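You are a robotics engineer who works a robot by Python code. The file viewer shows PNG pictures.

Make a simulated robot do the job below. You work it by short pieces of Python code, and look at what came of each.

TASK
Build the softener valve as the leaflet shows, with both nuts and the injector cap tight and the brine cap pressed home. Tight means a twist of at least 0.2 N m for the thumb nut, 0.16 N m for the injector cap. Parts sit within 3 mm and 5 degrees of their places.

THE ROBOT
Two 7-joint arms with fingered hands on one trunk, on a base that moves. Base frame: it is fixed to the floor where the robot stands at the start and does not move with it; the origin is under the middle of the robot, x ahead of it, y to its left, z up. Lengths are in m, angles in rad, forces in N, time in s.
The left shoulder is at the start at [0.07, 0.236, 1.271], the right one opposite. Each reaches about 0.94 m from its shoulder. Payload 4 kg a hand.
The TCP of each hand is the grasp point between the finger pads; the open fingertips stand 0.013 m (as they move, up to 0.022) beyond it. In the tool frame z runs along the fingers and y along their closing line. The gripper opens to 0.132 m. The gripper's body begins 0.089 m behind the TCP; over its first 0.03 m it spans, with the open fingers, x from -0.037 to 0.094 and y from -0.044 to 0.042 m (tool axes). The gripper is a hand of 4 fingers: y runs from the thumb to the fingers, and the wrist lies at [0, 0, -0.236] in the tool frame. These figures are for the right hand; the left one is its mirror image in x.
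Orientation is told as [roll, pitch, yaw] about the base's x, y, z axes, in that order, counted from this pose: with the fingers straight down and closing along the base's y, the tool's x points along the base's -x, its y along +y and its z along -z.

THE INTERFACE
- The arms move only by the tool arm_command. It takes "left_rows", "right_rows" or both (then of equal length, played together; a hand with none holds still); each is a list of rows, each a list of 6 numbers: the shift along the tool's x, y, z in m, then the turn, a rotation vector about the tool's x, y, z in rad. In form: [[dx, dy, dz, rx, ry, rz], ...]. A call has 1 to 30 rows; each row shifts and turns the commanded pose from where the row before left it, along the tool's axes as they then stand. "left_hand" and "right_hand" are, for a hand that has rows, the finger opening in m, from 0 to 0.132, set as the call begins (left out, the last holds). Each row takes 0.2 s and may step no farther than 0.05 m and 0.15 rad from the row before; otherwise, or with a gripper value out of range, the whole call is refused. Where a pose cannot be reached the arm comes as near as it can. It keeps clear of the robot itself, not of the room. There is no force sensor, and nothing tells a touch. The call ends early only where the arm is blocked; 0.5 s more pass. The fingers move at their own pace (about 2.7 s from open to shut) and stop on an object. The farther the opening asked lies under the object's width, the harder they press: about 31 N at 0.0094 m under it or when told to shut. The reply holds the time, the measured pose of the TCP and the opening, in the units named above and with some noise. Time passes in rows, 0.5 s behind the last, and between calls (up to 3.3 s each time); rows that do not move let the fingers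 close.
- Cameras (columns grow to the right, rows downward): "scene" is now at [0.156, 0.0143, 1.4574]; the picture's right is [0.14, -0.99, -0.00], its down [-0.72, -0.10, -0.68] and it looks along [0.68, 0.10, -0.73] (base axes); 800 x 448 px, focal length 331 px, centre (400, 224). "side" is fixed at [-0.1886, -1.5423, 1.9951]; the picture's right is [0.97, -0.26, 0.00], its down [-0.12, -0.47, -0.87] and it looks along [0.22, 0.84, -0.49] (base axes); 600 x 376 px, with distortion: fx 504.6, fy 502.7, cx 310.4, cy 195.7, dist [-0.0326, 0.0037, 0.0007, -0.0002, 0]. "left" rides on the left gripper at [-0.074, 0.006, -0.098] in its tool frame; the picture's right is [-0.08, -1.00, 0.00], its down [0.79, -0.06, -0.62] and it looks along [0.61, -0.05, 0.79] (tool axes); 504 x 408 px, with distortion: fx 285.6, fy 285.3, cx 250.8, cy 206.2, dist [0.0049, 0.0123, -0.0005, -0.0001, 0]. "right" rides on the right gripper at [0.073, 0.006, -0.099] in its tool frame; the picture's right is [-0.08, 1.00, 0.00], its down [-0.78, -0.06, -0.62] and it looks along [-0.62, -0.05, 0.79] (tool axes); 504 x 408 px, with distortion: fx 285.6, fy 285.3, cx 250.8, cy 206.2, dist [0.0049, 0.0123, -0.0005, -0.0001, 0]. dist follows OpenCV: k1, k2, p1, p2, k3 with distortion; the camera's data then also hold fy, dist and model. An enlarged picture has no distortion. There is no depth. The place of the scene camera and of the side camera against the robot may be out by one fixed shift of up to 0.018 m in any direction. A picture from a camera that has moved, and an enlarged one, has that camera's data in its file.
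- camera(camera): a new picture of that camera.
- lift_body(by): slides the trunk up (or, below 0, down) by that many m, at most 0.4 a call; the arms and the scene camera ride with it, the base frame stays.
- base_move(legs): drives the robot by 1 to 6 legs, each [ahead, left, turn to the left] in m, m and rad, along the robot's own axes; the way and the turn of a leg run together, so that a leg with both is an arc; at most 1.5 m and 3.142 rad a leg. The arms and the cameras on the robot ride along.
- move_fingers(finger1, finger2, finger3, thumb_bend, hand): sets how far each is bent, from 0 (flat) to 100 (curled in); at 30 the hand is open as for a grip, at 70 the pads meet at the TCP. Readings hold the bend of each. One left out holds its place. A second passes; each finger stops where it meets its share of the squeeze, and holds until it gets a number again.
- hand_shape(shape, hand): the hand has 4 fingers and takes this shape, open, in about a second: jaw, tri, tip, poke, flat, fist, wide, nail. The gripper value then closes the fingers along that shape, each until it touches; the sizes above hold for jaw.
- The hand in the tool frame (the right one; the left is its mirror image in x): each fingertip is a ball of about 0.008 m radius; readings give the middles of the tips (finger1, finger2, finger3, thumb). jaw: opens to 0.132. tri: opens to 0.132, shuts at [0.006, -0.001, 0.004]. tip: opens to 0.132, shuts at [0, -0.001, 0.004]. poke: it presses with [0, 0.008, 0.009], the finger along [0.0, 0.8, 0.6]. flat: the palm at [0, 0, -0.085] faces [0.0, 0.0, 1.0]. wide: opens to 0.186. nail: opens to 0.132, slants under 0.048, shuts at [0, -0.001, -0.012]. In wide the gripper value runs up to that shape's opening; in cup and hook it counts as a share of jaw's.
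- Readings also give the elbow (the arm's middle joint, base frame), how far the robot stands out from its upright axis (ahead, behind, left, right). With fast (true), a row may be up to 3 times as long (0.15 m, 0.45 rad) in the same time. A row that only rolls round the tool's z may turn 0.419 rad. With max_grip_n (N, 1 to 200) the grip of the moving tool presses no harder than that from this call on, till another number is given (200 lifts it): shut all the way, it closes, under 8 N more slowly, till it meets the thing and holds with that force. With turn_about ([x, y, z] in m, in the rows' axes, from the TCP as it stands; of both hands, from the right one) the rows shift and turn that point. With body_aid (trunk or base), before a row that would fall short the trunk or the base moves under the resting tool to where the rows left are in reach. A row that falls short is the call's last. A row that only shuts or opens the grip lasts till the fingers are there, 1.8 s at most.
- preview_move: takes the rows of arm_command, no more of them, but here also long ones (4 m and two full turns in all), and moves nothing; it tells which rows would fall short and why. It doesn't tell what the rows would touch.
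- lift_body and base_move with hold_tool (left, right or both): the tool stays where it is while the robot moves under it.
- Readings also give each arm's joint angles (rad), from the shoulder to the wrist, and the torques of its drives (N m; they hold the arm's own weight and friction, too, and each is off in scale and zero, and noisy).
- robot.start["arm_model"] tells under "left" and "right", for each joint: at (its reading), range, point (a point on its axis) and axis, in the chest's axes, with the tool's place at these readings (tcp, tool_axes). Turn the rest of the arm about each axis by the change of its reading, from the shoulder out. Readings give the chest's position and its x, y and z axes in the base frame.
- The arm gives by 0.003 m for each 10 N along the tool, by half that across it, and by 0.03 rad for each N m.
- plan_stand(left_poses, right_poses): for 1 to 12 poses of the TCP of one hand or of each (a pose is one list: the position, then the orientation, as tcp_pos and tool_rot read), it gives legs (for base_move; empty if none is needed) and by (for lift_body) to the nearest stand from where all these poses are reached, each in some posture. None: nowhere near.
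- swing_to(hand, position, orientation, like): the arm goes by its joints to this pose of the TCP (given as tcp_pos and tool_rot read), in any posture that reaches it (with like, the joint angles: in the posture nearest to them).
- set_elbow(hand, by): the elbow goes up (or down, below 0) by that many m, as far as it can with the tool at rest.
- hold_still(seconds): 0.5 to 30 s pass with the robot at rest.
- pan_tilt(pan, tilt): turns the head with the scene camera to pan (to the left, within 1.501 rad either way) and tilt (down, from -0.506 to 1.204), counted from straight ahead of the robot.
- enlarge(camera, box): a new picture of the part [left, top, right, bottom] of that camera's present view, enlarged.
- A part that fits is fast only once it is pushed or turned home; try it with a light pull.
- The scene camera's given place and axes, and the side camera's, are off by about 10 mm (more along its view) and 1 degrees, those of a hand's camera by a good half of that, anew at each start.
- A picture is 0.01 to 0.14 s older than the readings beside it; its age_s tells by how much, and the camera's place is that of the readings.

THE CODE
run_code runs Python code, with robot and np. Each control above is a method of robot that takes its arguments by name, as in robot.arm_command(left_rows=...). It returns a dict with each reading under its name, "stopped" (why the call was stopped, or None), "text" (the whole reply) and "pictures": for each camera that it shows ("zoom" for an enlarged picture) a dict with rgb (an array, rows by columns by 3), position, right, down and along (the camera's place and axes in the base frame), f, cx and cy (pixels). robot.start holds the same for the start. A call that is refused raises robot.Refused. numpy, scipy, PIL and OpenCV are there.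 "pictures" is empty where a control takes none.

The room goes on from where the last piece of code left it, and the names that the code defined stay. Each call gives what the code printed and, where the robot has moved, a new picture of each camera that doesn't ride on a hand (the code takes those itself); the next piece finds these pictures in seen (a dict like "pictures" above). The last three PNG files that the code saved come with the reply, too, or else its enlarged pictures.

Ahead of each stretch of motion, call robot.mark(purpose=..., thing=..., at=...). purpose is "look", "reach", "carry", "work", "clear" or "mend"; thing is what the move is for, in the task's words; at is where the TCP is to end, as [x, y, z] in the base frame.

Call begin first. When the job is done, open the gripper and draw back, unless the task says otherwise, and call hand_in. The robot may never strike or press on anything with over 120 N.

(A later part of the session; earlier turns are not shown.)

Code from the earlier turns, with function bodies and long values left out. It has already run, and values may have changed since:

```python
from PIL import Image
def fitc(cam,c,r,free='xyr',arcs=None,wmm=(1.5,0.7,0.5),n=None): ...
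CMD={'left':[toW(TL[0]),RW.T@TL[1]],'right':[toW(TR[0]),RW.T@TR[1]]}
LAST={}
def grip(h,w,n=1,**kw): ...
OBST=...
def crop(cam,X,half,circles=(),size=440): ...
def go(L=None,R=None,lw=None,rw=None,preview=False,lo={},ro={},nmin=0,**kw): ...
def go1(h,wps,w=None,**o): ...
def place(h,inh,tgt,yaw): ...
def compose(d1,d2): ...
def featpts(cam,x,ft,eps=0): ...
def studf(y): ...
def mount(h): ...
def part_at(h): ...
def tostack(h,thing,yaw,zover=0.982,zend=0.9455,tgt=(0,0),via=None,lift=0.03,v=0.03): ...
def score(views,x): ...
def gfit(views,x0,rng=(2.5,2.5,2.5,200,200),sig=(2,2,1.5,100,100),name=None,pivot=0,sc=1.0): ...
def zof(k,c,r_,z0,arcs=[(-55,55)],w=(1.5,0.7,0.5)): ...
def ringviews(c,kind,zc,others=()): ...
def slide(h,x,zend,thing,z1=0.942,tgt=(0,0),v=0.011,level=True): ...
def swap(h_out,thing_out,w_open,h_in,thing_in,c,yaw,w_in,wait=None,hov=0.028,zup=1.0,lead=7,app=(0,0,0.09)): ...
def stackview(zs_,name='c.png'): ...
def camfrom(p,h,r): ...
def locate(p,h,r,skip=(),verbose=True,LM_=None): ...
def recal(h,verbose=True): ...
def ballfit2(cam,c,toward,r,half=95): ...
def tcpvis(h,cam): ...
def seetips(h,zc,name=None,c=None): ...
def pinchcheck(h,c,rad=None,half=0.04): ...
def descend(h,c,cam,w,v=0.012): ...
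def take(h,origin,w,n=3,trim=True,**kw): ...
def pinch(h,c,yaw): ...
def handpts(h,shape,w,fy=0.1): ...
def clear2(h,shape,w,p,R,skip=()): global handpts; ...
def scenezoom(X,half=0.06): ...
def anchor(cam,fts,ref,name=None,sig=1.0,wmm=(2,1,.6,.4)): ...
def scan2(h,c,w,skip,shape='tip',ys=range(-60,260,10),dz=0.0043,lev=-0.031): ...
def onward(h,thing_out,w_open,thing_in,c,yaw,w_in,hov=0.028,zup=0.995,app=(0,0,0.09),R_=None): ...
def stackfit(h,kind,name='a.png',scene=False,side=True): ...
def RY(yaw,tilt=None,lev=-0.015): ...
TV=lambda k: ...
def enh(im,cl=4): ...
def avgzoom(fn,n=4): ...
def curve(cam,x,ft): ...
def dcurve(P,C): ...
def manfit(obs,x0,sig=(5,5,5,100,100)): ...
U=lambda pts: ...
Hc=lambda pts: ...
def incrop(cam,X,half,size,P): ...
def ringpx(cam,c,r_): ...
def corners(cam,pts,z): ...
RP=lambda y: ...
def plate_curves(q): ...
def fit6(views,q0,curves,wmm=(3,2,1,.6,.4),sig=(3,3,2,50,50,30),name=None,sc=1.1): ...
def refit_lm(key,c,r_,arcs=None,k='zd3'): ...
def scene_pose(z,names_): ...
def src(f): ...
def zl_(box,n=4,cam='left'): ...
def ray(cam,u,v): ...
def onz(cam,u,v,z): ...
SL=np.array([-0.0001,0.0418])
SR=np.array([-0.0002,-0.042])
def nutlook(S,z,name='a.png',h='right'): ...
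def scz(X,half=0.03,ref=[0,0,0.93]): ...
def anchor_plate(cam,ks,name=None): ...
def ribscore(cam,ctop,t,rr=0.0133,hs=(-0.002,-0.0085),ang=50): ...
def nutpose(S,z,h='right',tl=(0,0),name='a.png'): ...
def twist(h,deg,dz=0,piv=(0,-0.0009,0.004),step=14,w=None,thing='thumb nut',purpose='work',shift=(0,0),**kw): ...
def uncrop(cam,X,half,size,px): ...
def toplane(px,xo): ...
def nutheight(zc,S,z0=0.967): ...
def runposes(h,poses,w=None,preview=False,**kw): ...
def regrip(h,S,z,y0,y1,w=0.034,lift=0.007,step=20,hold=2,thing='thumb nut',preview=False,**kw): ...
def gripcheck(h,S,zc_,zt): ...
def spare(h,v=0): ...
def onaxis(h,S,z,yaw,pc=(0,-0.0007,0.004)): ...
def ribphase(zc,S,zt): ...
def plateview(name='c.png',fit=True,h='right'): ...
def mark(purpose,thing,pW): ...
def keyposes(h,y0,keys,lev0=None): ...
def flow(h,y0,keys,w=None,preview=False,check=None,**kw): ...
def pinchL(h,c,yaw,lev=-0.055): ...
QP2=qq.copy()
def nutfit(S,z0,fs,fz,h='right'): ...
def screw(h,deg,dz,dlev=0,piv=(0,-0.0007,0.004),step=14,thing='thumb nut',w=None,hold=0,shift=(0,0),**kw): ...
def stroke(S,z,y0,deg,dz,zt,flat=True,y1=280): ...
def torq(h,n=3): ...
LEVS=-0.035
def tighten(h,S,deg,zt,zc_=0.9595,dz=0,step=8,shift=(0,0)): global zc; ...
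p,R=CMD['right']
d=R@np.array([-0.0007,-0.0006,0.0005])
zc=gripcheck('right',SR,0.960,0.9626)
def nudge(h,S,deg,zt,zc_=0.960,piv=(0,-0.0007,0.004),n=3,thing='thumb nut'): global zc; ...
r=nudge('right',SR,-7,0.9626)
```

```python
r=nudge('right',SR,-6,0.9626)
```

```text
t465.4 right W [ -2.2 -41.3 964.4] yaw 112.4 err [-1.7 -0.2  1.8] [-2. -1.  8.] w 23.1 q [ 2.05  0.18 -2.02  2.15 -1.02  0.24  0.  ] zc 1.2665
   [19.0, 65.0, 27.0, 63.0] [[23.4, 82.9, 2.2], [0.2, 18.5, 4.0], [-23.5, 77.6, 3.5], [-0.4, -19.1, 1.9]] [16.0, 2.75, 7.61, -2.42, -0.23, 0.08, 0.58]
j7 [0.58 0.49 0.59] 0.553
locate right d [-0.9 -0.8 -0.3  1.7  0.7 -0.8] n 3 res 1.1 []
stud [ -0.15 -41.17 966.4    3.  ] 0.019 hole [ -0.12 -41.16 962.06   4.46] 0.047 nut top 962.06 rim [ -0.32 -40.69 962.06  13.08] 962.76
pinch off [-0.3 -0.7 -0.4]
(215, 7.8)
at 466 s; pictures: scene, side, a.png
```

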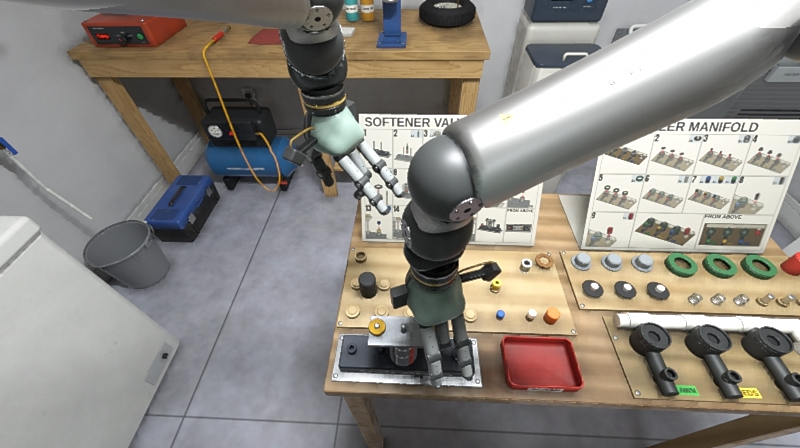

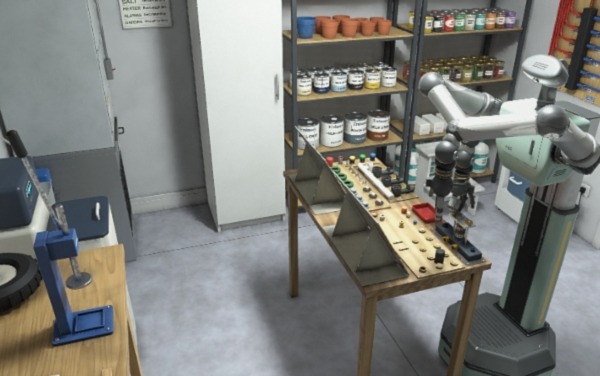

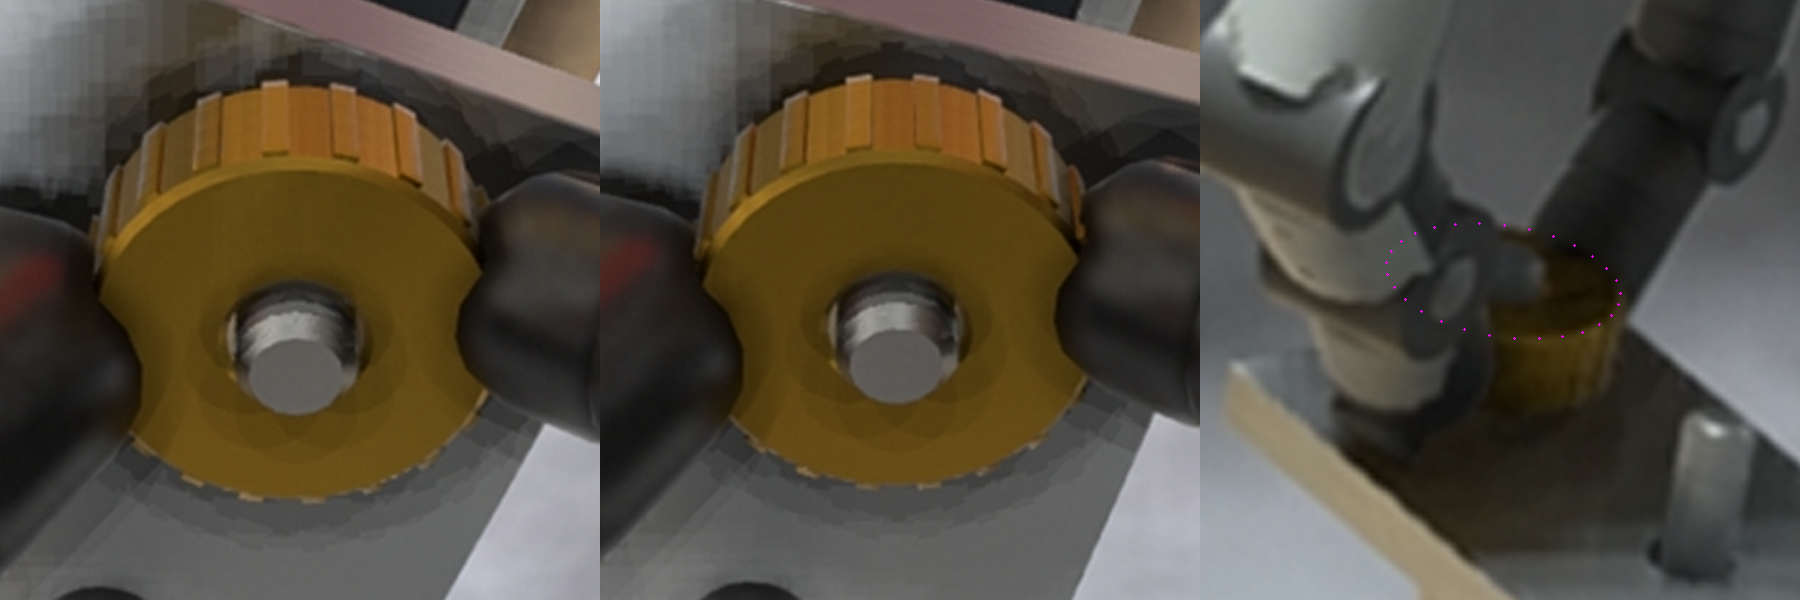

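```python
p,R=CMD['right']; OBST['nutR']=(*SR,0.0138,0.9628)
mark('clear','thumb nut',p+[0,0,0.022]); r=grip('right',0.033,n=2)
P,Q=onaxis('right',SL,0.9607,142); mark('reach','thumb nut',P)
r=flow('right',112,[(3,p+[0,0.002,0.022],114,LEVS),(6,[0,0,0.993],127,LEVS),(9,P+[0,-0.002,0.02],140,LEVS),(12,P,142,LEVS)],check=('tip',0.033,(),2))
zs,zz=plateview()
qq=fit6([(zs,['L','far','R']),(zz,['R','far','near'])],QP2,plate_curves,sig=(1,1,2,50,50,30))
zc=gripcheck('right',SL,0.9605,0.9634); print(ribphase(zc,SL,0.9634)[20])
```

```text
t468.1 right W [ -0.6 -41.4 963.4] yaw 111.9 err [-0.1 -0.3  0.8] [ 0.  0. -2.] w 32.7 q [ 2.05  0.18 -2.02  2.15 -1.03  0.24  0.01] zc 1.2666
  tips [[23.3, 94.8, -5.7], [-0.4, 23.5, 5.0], [-22.1, 100.2, -10.4], [0.2, -25.3, 3.1]] [8.0, 60.0, 3.0, 60.0]
max step [0.016 0.088]
min clearance (3, 'nutL', 10)
t470.9 right W [ -3.2  42.  964.9] yaw 141.5 err [-2.7  0.3  0.2] [-2. -3. -9.] w 33.4 q [ 2.07 -0.07 -2.    1.95 -0.99  0.33 -0.43] zc 1.2652
   [1.0, 60.0, 2.0, 60.0] [[23.5, 103.3, -12.2], [-0.4, 23.5, 5.0], [-23.1, 101.9, -11.8], [-0.1, -25.7, 3.7]] [15.83, 5.72, 7.17, -1.91, -0.18, 0.08, 0.27]
scene d [-0.83 -0.78 -0.43  0.15  0.13  0.03] 6 2.04
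fit6 [  0.13  -0.72 942.77   3.01   9.33  15.67] [('L', -0.02, 0.1, 23), ('far', -0.0, 0.07, 24), ('R', 0.07, 0.27, 21), ('R', -0.01, 0.17, 24), ('far', 0.01, 0.11, 11), ('near', -0.01, 0.16, 19)]
locate right d [-0.2  0.1 -1.8  1.2 -1.   0.1] n 3 res 1.03 []
stud [ -0.01  42.97 966.4    3.02] 0.021 hole [  0.26  43.23 963.2    4.7 ] 0.066 nut top 963.2 rim [ -0.02  42.98 963.2   13.02] 963.22
pinch off [-0.8  0.6 -2.1]
(265, 16.5)
at 471 s; pictures: scene, side, c.png, a.png
```

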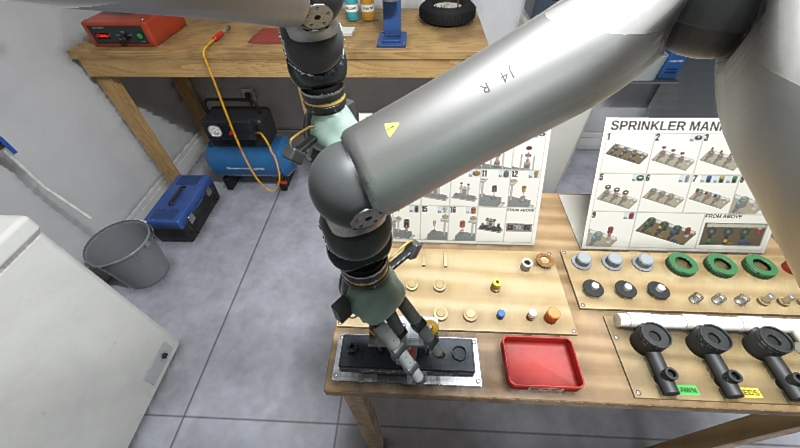

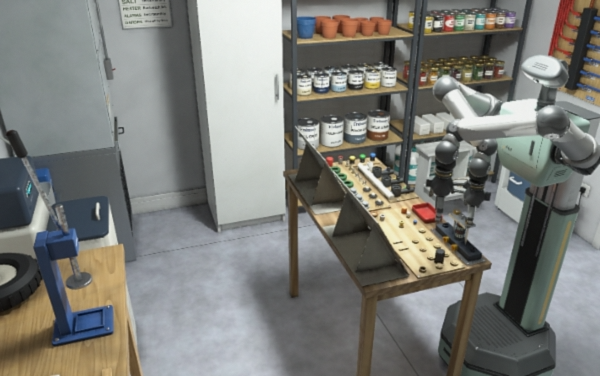

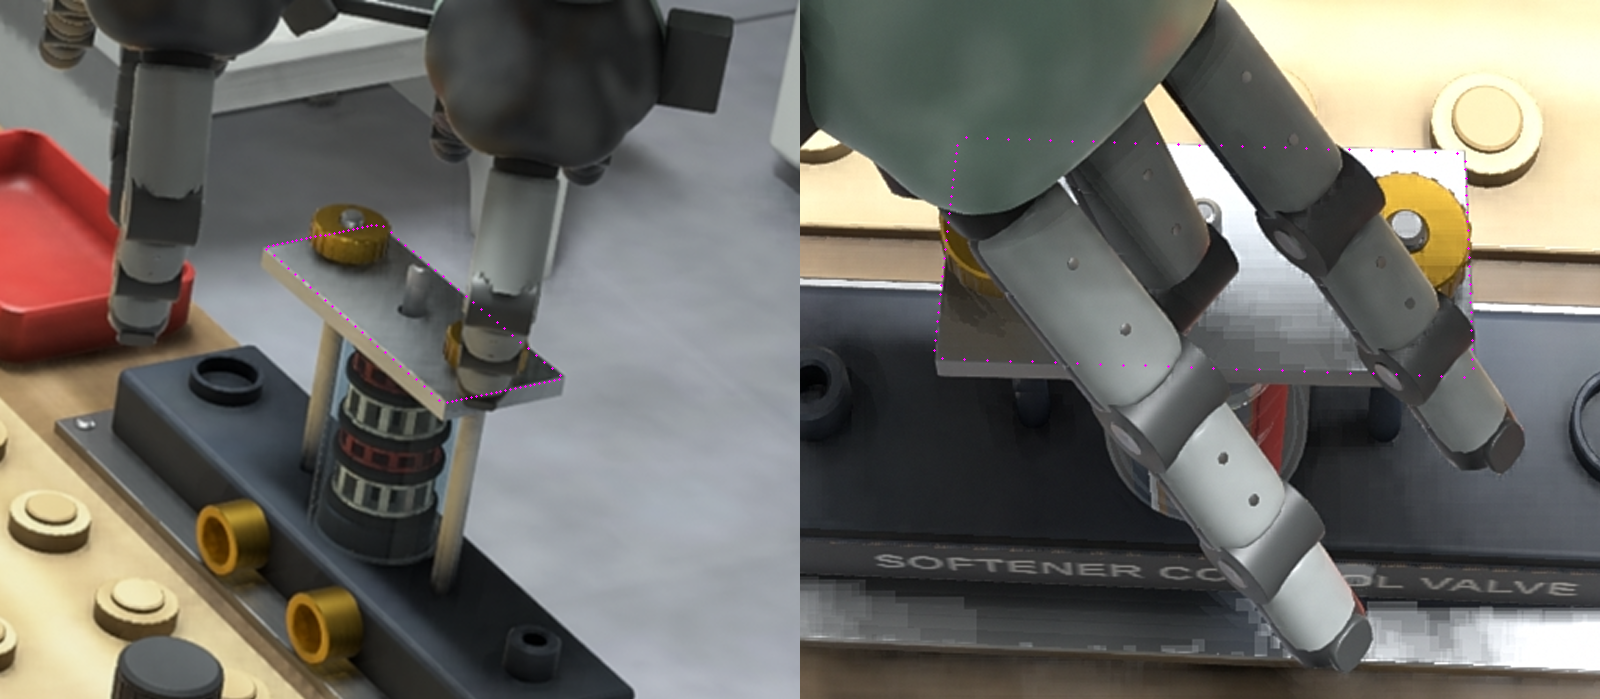

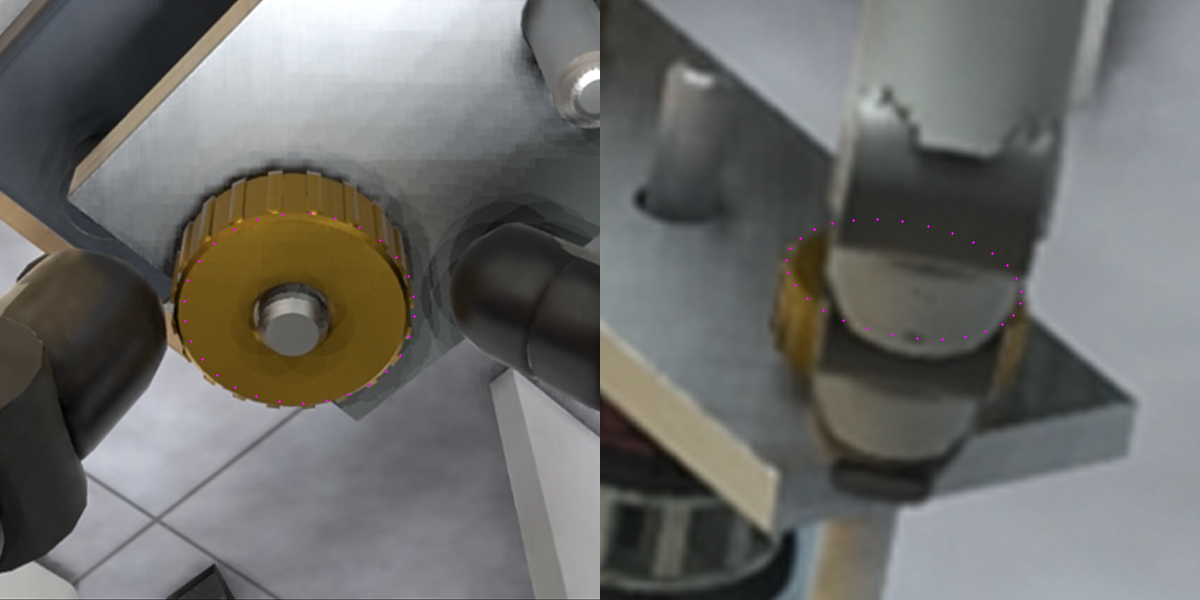

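```python
p,R=CMD['right']; d=R@np.array([0.0002,-0.0013,0.0004])
r=runposes('right',[(p+d,R)])
mark('work','thumb nut',CMD['right'][0])
r=grip('right',0.013,n=4); print(r['right_joint torques'])
def pinchoff(h,S,zc,z):
    vs,_,_=fitc(zc,np.r_[S,0.9664],0.003,wmm=(1.5,.8,.4,.3)); Tv=tcpvis(h,zc)
    o=Tv[1].T@(Tv[0]+Tv[1]@np.array([0,-0.0007,0.004])-np.r_[vs[:2],z]); print('off to stud',(o*1000).round(1)); return o
zc=gripcheck('right',SL,0.960,0.9634); print(ribphase(zc,SL,0.9634)[20]); o=pinchoff('right',SL,zc,0.96)
if abs(LAST['right_fingertips'][3][1])<0.0215: r=nudge('right',SL,-16,0.9633); o=pinchoff('right',SL,zc,0.96)
```

```text
t471.4 right W [ -1.1  43.  964.6] yaw 141.4 err [-1.5  0.5  0.3] [ -4.  -3. -10.] w 33.4 q [ 2.07 -0.07 -2.    1.94 -0.99  0.33 -0.43] zc 1.2652
   [1.0, 60.0, 2.0, 60.0] [[23.5, 103.3, -12.2], [-0.4, 23.5, 5.0], [-23.1, 101.9, -11.8], [-0.1, -25.7, 3.7]] [15.38, 5.82, 6.93, -2.29, -0.17, 0.21, 0.19]
t473.7 right W [ -1.1  43.2 964.2] yaw 141.8 err [-1.5  0.7 -0.1] [-5. -3. -4.] w 22.7 q [ 2.07 -0.07 -2.    1.94 -0.99  0.34 -0.44] zc 1.2652
  tips [[23.2, 86.0, 1.2], [-0.3, 17.7, 4.4], [-22.8, 78.6, 3.9], [-0.5, -19.3, 3.5]] [19.0, 64.0, 26.0, 63.0]
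[16.82, 6.63, 8.61, -3.15, 0.21, -0.18, 0.18]
locate right d [ 0.6 -0.7 -0.7  1.5 -2.6 -1.8] n 5 res 1.58 ['g1p', 'stem']
stud [  0.05  42.3  966.4    2.99] 0.019 hole [  0.26  42.51 963.34   4.73] 0.073 nut top 963.34 rim [  0.11  42.27 963.34  12.89] 963.26
pinch off [ 0.1 -1.2 -0.6]
(211, 17.9)
off to stud [ 0.3 -0.7 -0.6]
t474.7 right W [ -1.   43.1 964.3] yaw 126.0 err [-1.3  0.4  0. ] [-2.  3.  0.] w 22.5 q [ 2.04 -0.05 -1.98  1.94 -1.01  0.33 -0.18] zc 1.2657
   [19.0, 64.0, 26.0, 63.0] [[23.2, 86.0, 1.2], [-0.3, 17.7, 4.4], [-22.8, 78.6, 3.9], [-0.5, -19.3, 3.5]] [17.24, 5.83, 9.01, -3.76, 0.09, -0.09, 0.3]
j7 [0.3  0.34 0.34] 0.327
locate right d [-0.3 -0.1 -0.6  0.2 -1.1  0.1] n 3 res 1.02 []
stud [ -0.1   42.09 966.4    3.09] 0.051 hole [  0.43  42.43 964.34   4.7 ] 0.056 nut top 964.35 rim [  0.55  42.64 964.35  12.84] 964.53
pinch off [-0.7 -1.8 -1.1]
(229, 10.4)
off to stud [-0.6 -0.7 -1.1]
at 476 s; pictures: scene, side, a.png
```

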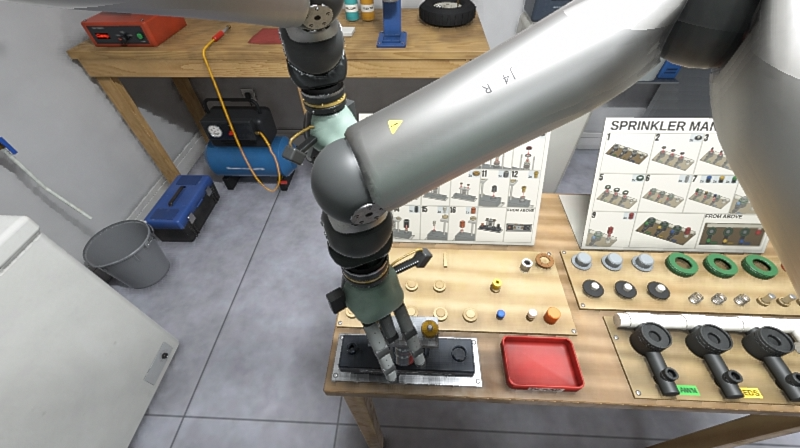

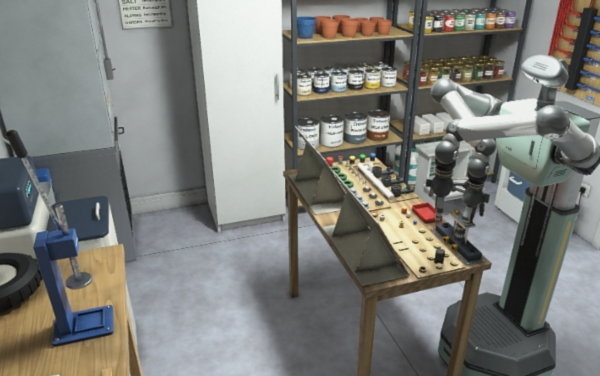

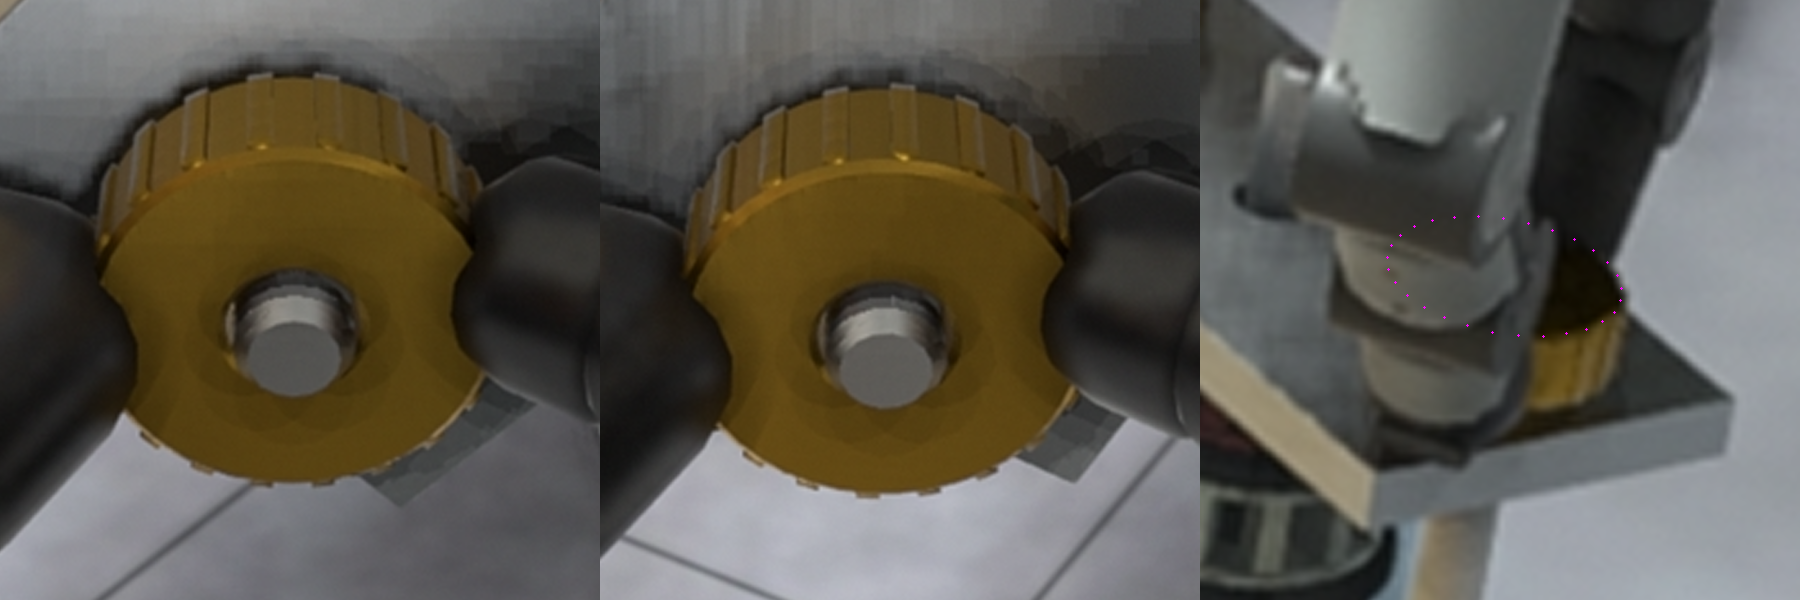

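```python
r=nudge('right',SL,-25,0.9632,piv=(0.0003,-0.0003,0.004),n=4); o=pinchoff('right',SL,zc,0.96)
```

```text
t476.9 right W [ -1.   43.3 964.4] yaw 100.9 err [-1.4  0.5  0.1] [-6.  3. -1.] w 22.5 q [ 1.99 -0.02 -1.93  1.93 -1.08  0.3   0.23] zc 1.2657
   [19.0, 64.0, 26.0, 63.0] [[23.2, 86.0, 1.2], [-0.3, 17.7, 4.4], [-22.8, 78.6, 3.9], [-0.5, -19.3, 3.5]] [17.41, 4.48, 9.59, -3.05, 0.41, -0.16, 0.37]
j7 [0.37 0.31 0.39] 0.357
locate right d [-0.8 -0.5  0.5  0.2 -1.   1.3] n 2 res 0.34 []
stud [  0.18  41.68 966.4    3.13] 0.109 hole [  0.52  42.29 963.62   4.44] 0.075 nut top 964.42 rim [  0.98  42.03 964.42  12.67] 964.79
pinch off [-1.6 -2.  -0.1]
(228, 5.0)
off to stud [-0.7 -0.8 -0. ]
at 478 s; pictures: scene, side, a.png
```

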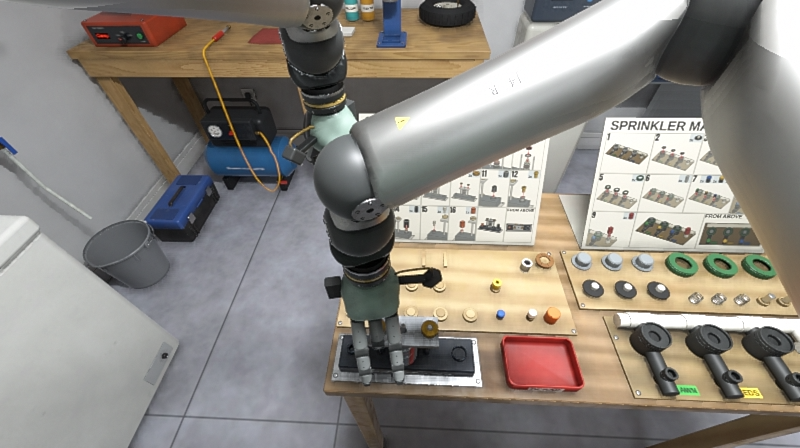

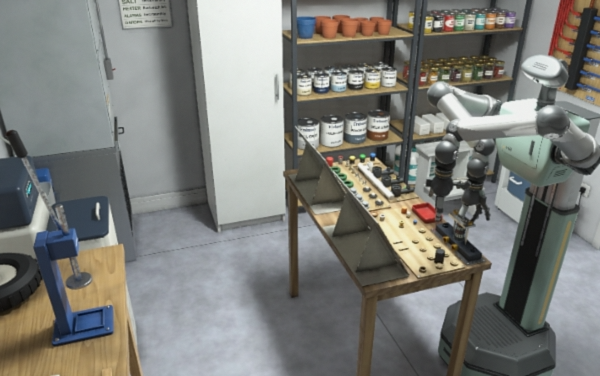

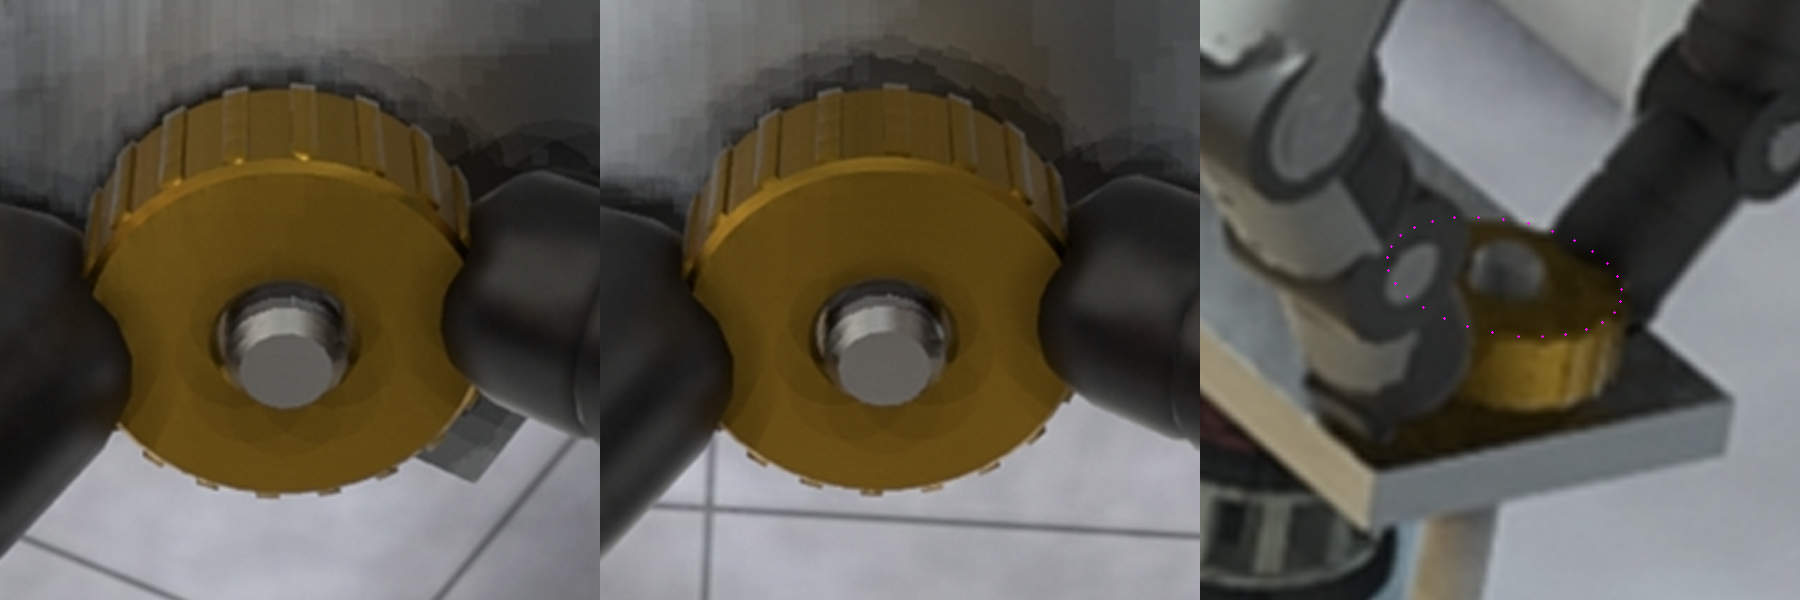

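```python
r=nudge('right',SL,-30,0.9631,piv=(0.0004,-0.0002,0.004),n=5); o=pinchoff('right',SL,zc,0.96)
```

```text
t479.2 right W [ -1.   42.9 964.4] yaw 70.8 err [-1.6  0.1  0.1] [-1. -2. -3.] w 22.5 q [ 1.94  0.01 -1.89  1.95 -1.13  0.25  0.74] zc 1.2669
   [19.0, 64.0, 26.0, 63.0] [[23.2, 86.0, 1.2], [-0.3, 17.7, 4.4], [-22.8, 78.6, 3.9], [-0.5, -19.3, 3.5]] [17.4, 5.28, 9.22, -2.41, -0.23, -0.01, 0.42]
j7 [0.42 0.41 0.34] 0.39
locate right d [-0.2 -1.2 -0.2  0.4 -1.  -5.6] n 4 res 1.1 ['g3p']
stud [ -0.03  41.89 966.4    2.98] 0.015 hole [ -0.15  41.93 963.1    4.75] 0.067 nut top 963.07 rim [  0.05  41.92 963.07  12.85] 963.16
pinch off [-0.5 -0.8 -0.1]
(275, 9.5)
off to stud [-0.4 -0.8 -0.1]
at 480 s; pictures: scene, side, a.png
```

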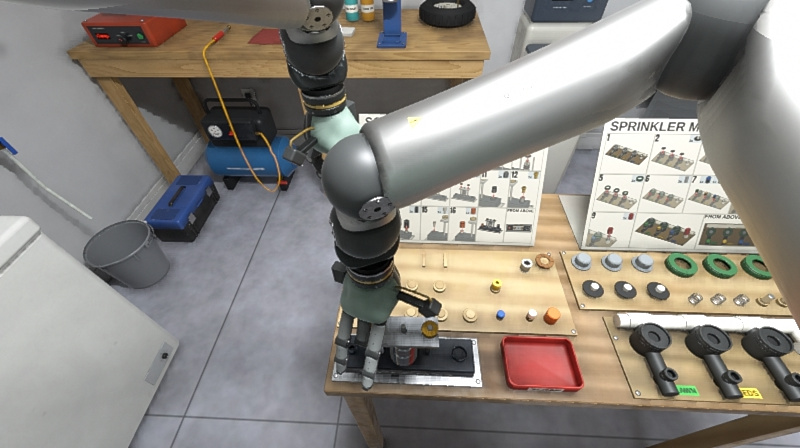

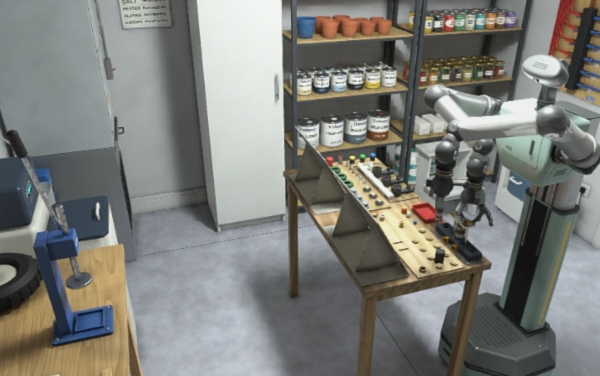

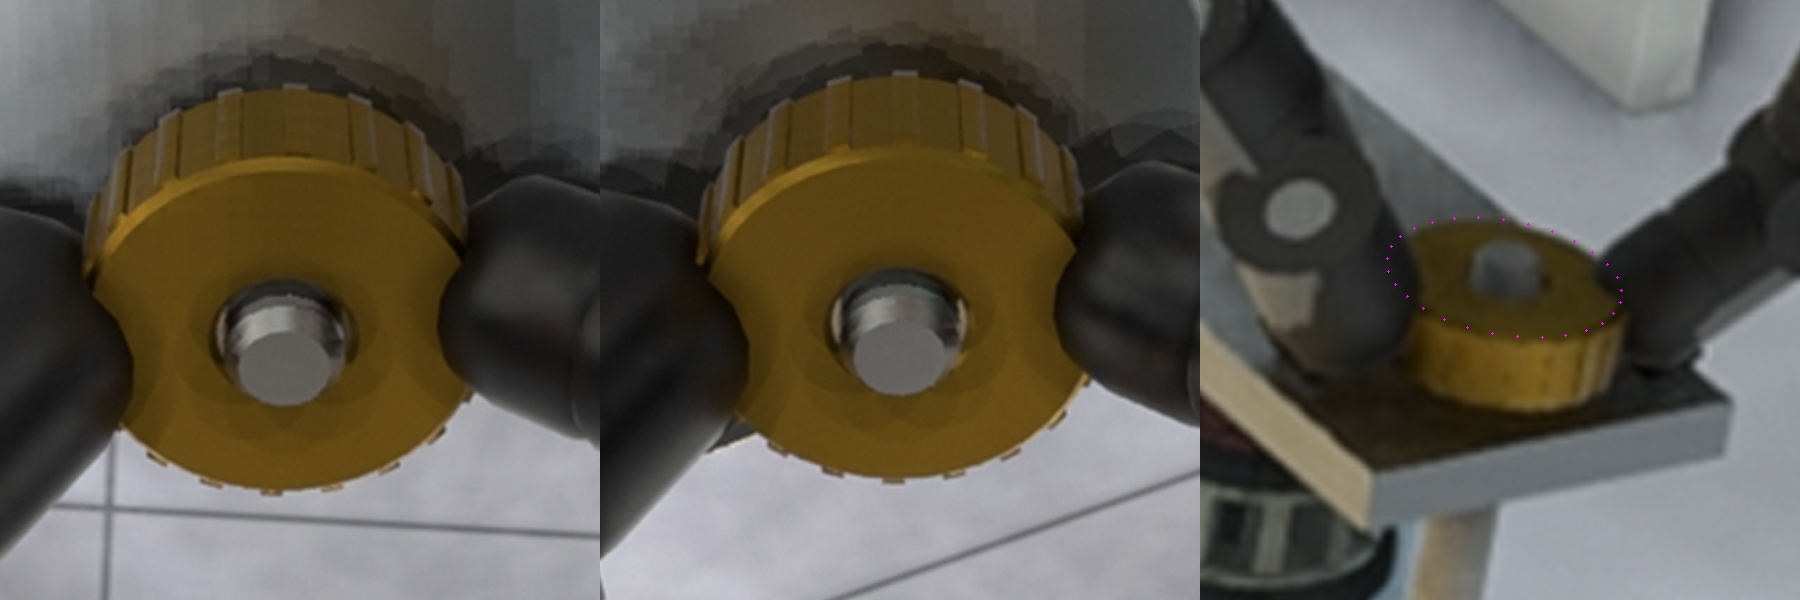

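```python
r=nudge('right',SL,-30,0.9630,piv=(0.0004,-0.0002,0.004),n=5); o=pinchoff('right',SL,zc,0.96)
```

```text
t481.9 right W [ -1.1  42.6 964.5] yaw 41.2 err [-1.8 -0.1  0.2] [-3.  2.  3.] w 22.5 q [ 1.89  0.04 -1.84  1.96 -1.18  0.22  1.24] zc 1.2667
   [19.0, 64.0, 26.0, 63.0] [[23.2, 86.0, 1.2], [-0.3, 17.7, 4.4], [-22.8, 78.6, 3.9], [-0.5, -19.3, 3.5]] [17.66, 5.0, 8.98, -2.15, -0.33, -0.05, 0.44]
j7 [0.44 0.46 0.49] 0.463
locate right d [-0.3 -1.2 -0.7 -0.2 -0.4 -4.6] n 3 res 0.26 []
stud [ -0.3   41.98 966.4    2.99] 0.029 hole [ -0.29  41.96 962.5    4.51] 0.041 nut top 962.5 rim [ -0.04  42.26 962.5   12.94] 963.03
pinch off [-0.1 -0.5 -0.7]
(232, 0.3)
off to stud [-0.1 -0.7 -0.7]
at 483 s; pictures: scene, side, a.png
```

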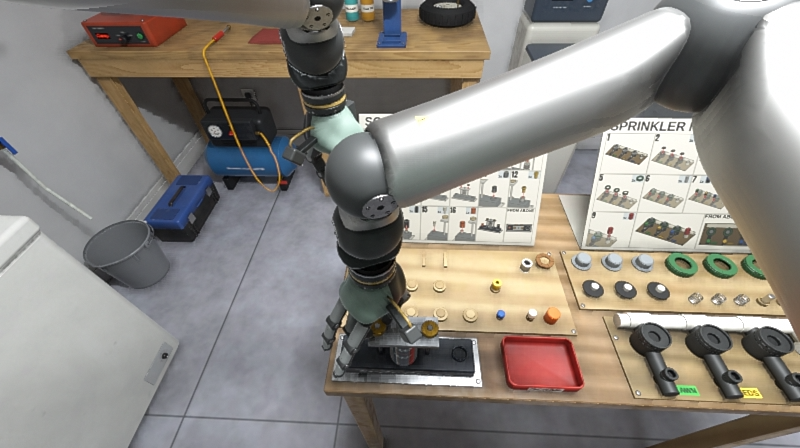

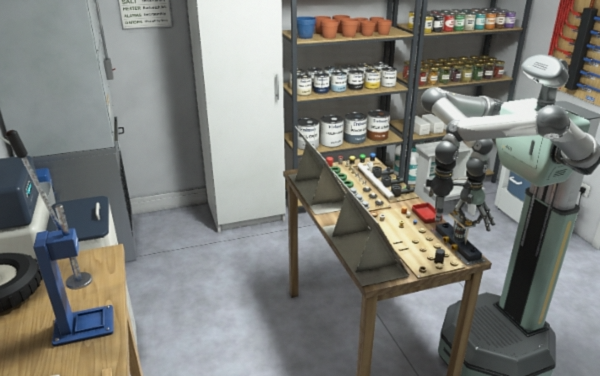

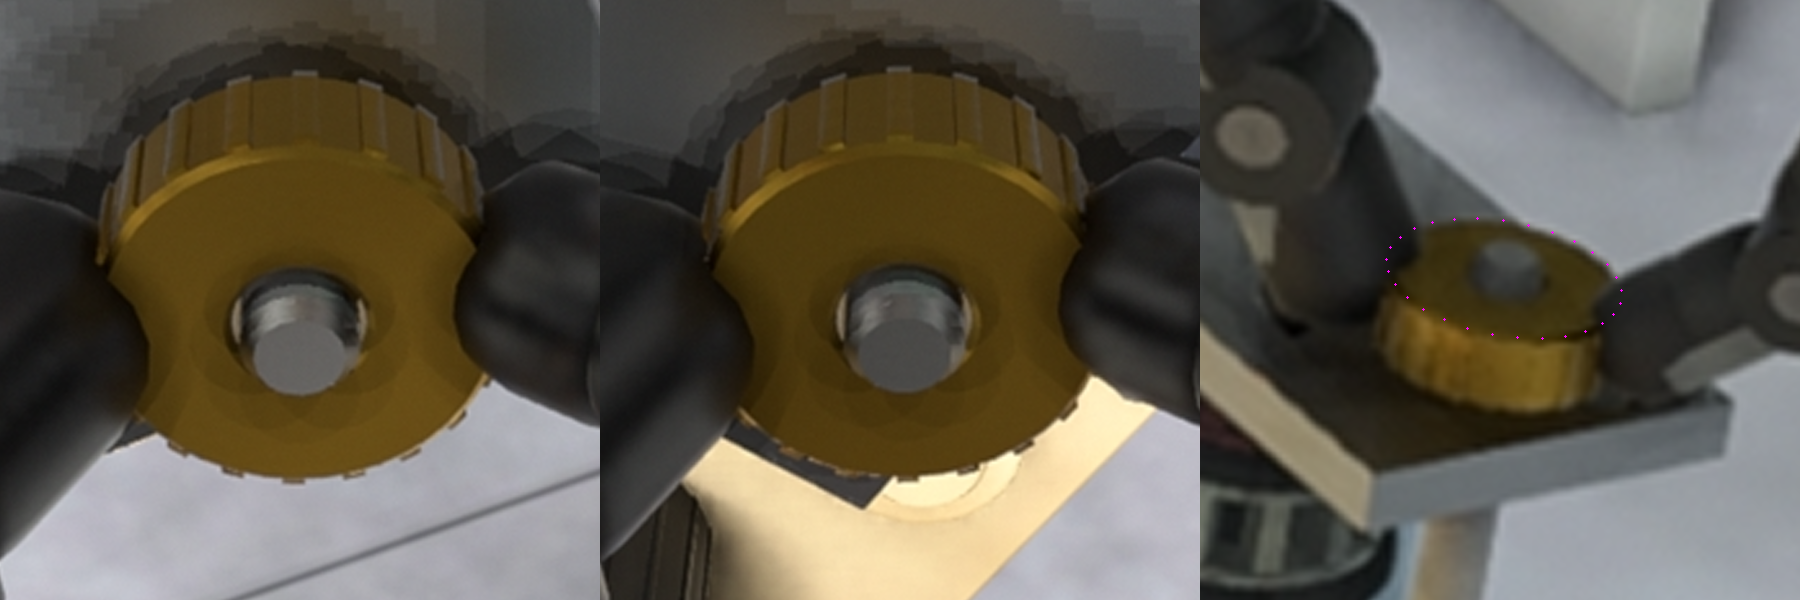

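```python
r=nudge('right',SL,-22,0.9629,piv=(0.0002,-0.0002,0.004),n=5); o=pinchoff('right',SL,zc,0.96)
```

```text
t484.2 right W [ -1.1  42.5 964.7] yaw 19.4 err [-1.9 -0.1  0.4] [-1.  4.  7.] w 22.5 q [ 1.86  0.05 -1.8   1.96 -1.23  0.18  1.62] zc 1.2667
   [19.0, 64.0, 26.0, 63.0] [[23.2, 86.0, 1.2], [-0.3, 17.7, 4.4], [-22.8, 78.6, 3.9], [-0.5, -19.3, 3.5]] [17.93, 5.47, 9.37, -2.65, -0.71, -0.47, 0.53]
j7 [0.53 0.5  0.52] 0.517
locate right d [-0.8 -0.4 -0.3  2.2 -0.7  0.7] n 4 res 0.61 []
stud [  0.07  41.72 966.4    2.98] 0.017 hole [  0.11  41.55 962.9    4.74] 0.075 nut top 962.9 rim [  0.09  41.81 962.9   12.84] 962.96
pinch off [-0.5 -0.9 -0.8]
(314, 16.7)
off to stud [-0.3 -0.7 -0.8]
at 485 s; pictures: scene, side, a.png
```

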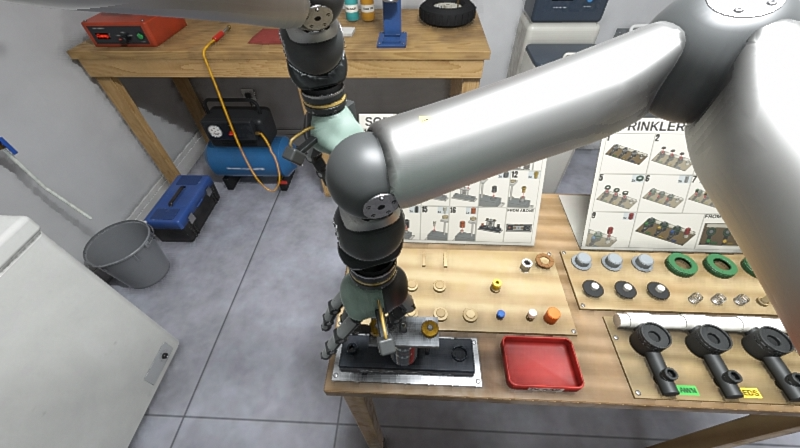

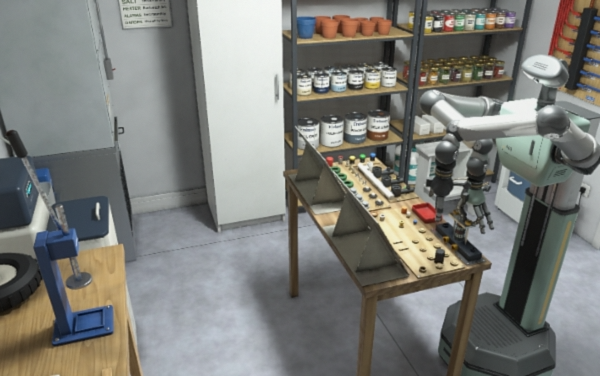

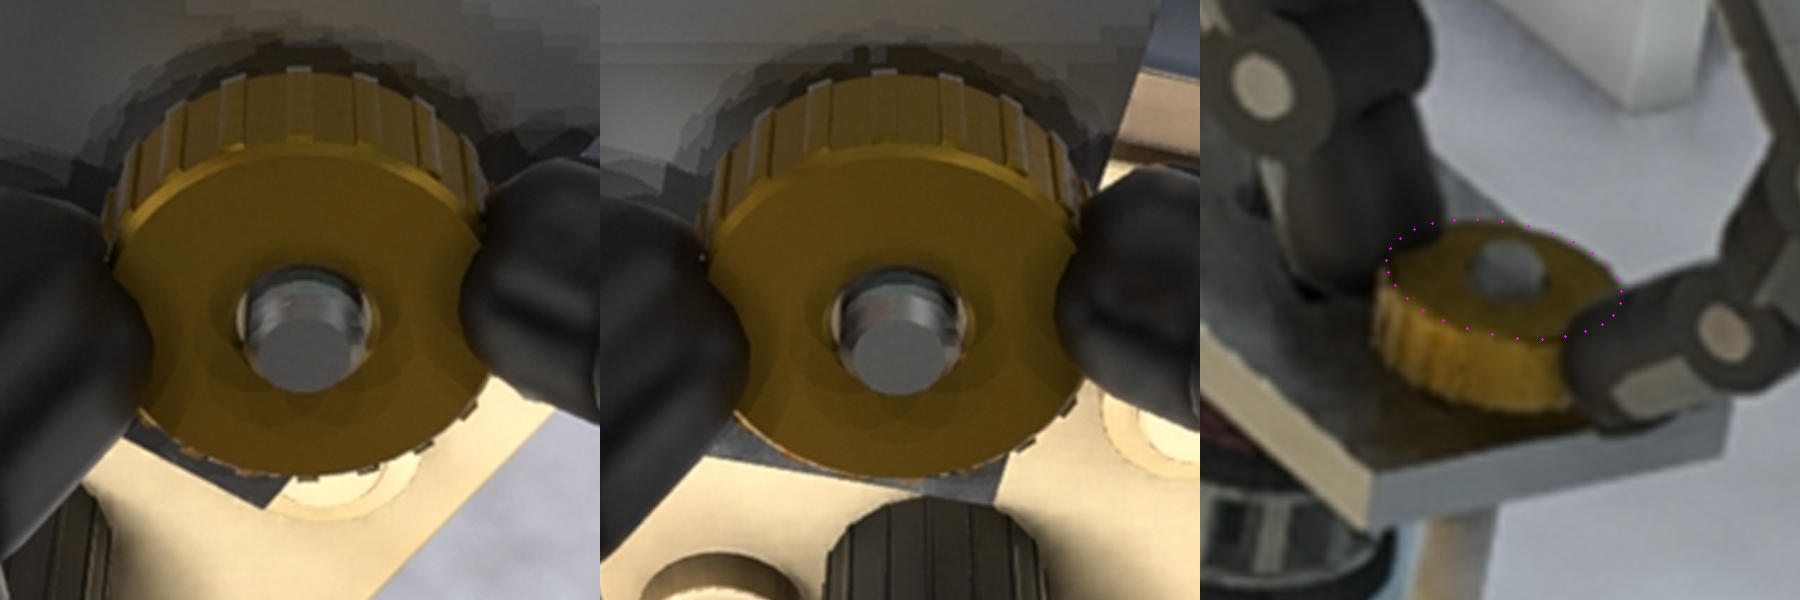

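```python
r=nudge('right',SL,-10,0.9629,piv=(0.0002,-0.0002,0.004),n=3); o=pinchoff('right',SL,zc,0.96)
```

```text
t486.3 right W [ -1.   42.5 964.7] yaw 9.0 err [-1.8 -0.1  0.4] [-3.  4.  0.] w 22.6 q [ 1.9   0.04 -1.84  1.97 -1.17  0.2   1.82] zc 1.2662
   [19.0, 64.0, 26.0, 63.0] [[23.2, 86.0, 1.2], [-0.3, 17.7, 4.4], [-22.8, 78.6, 3.9], [-0.5, -19.3, 3.5]] [18.03, 5.29, 8.92, -2.6, -0.68, -0.31, 0.48]
j7 [0.48 0.54 0.54] 0.52
locate right d [-0.6 -0.  -0.4  3.7 -1.1  1.6] n 6 res 1.31 ['e1']
stud [  0.11  41.89 966.4    2.98] 0.017 hole [  0.11  41.89 962.5    4.53] 0.064 nut top 962.5 rim [  0.46  42.06 962.5   12.89] 963.01
pinch off [-0.6 -0.6 -1. ]
(346, 7.5)
off to stud [-0.4 -0.7 -1. ]
at 487 s; pictures: scene, side, a.png
```

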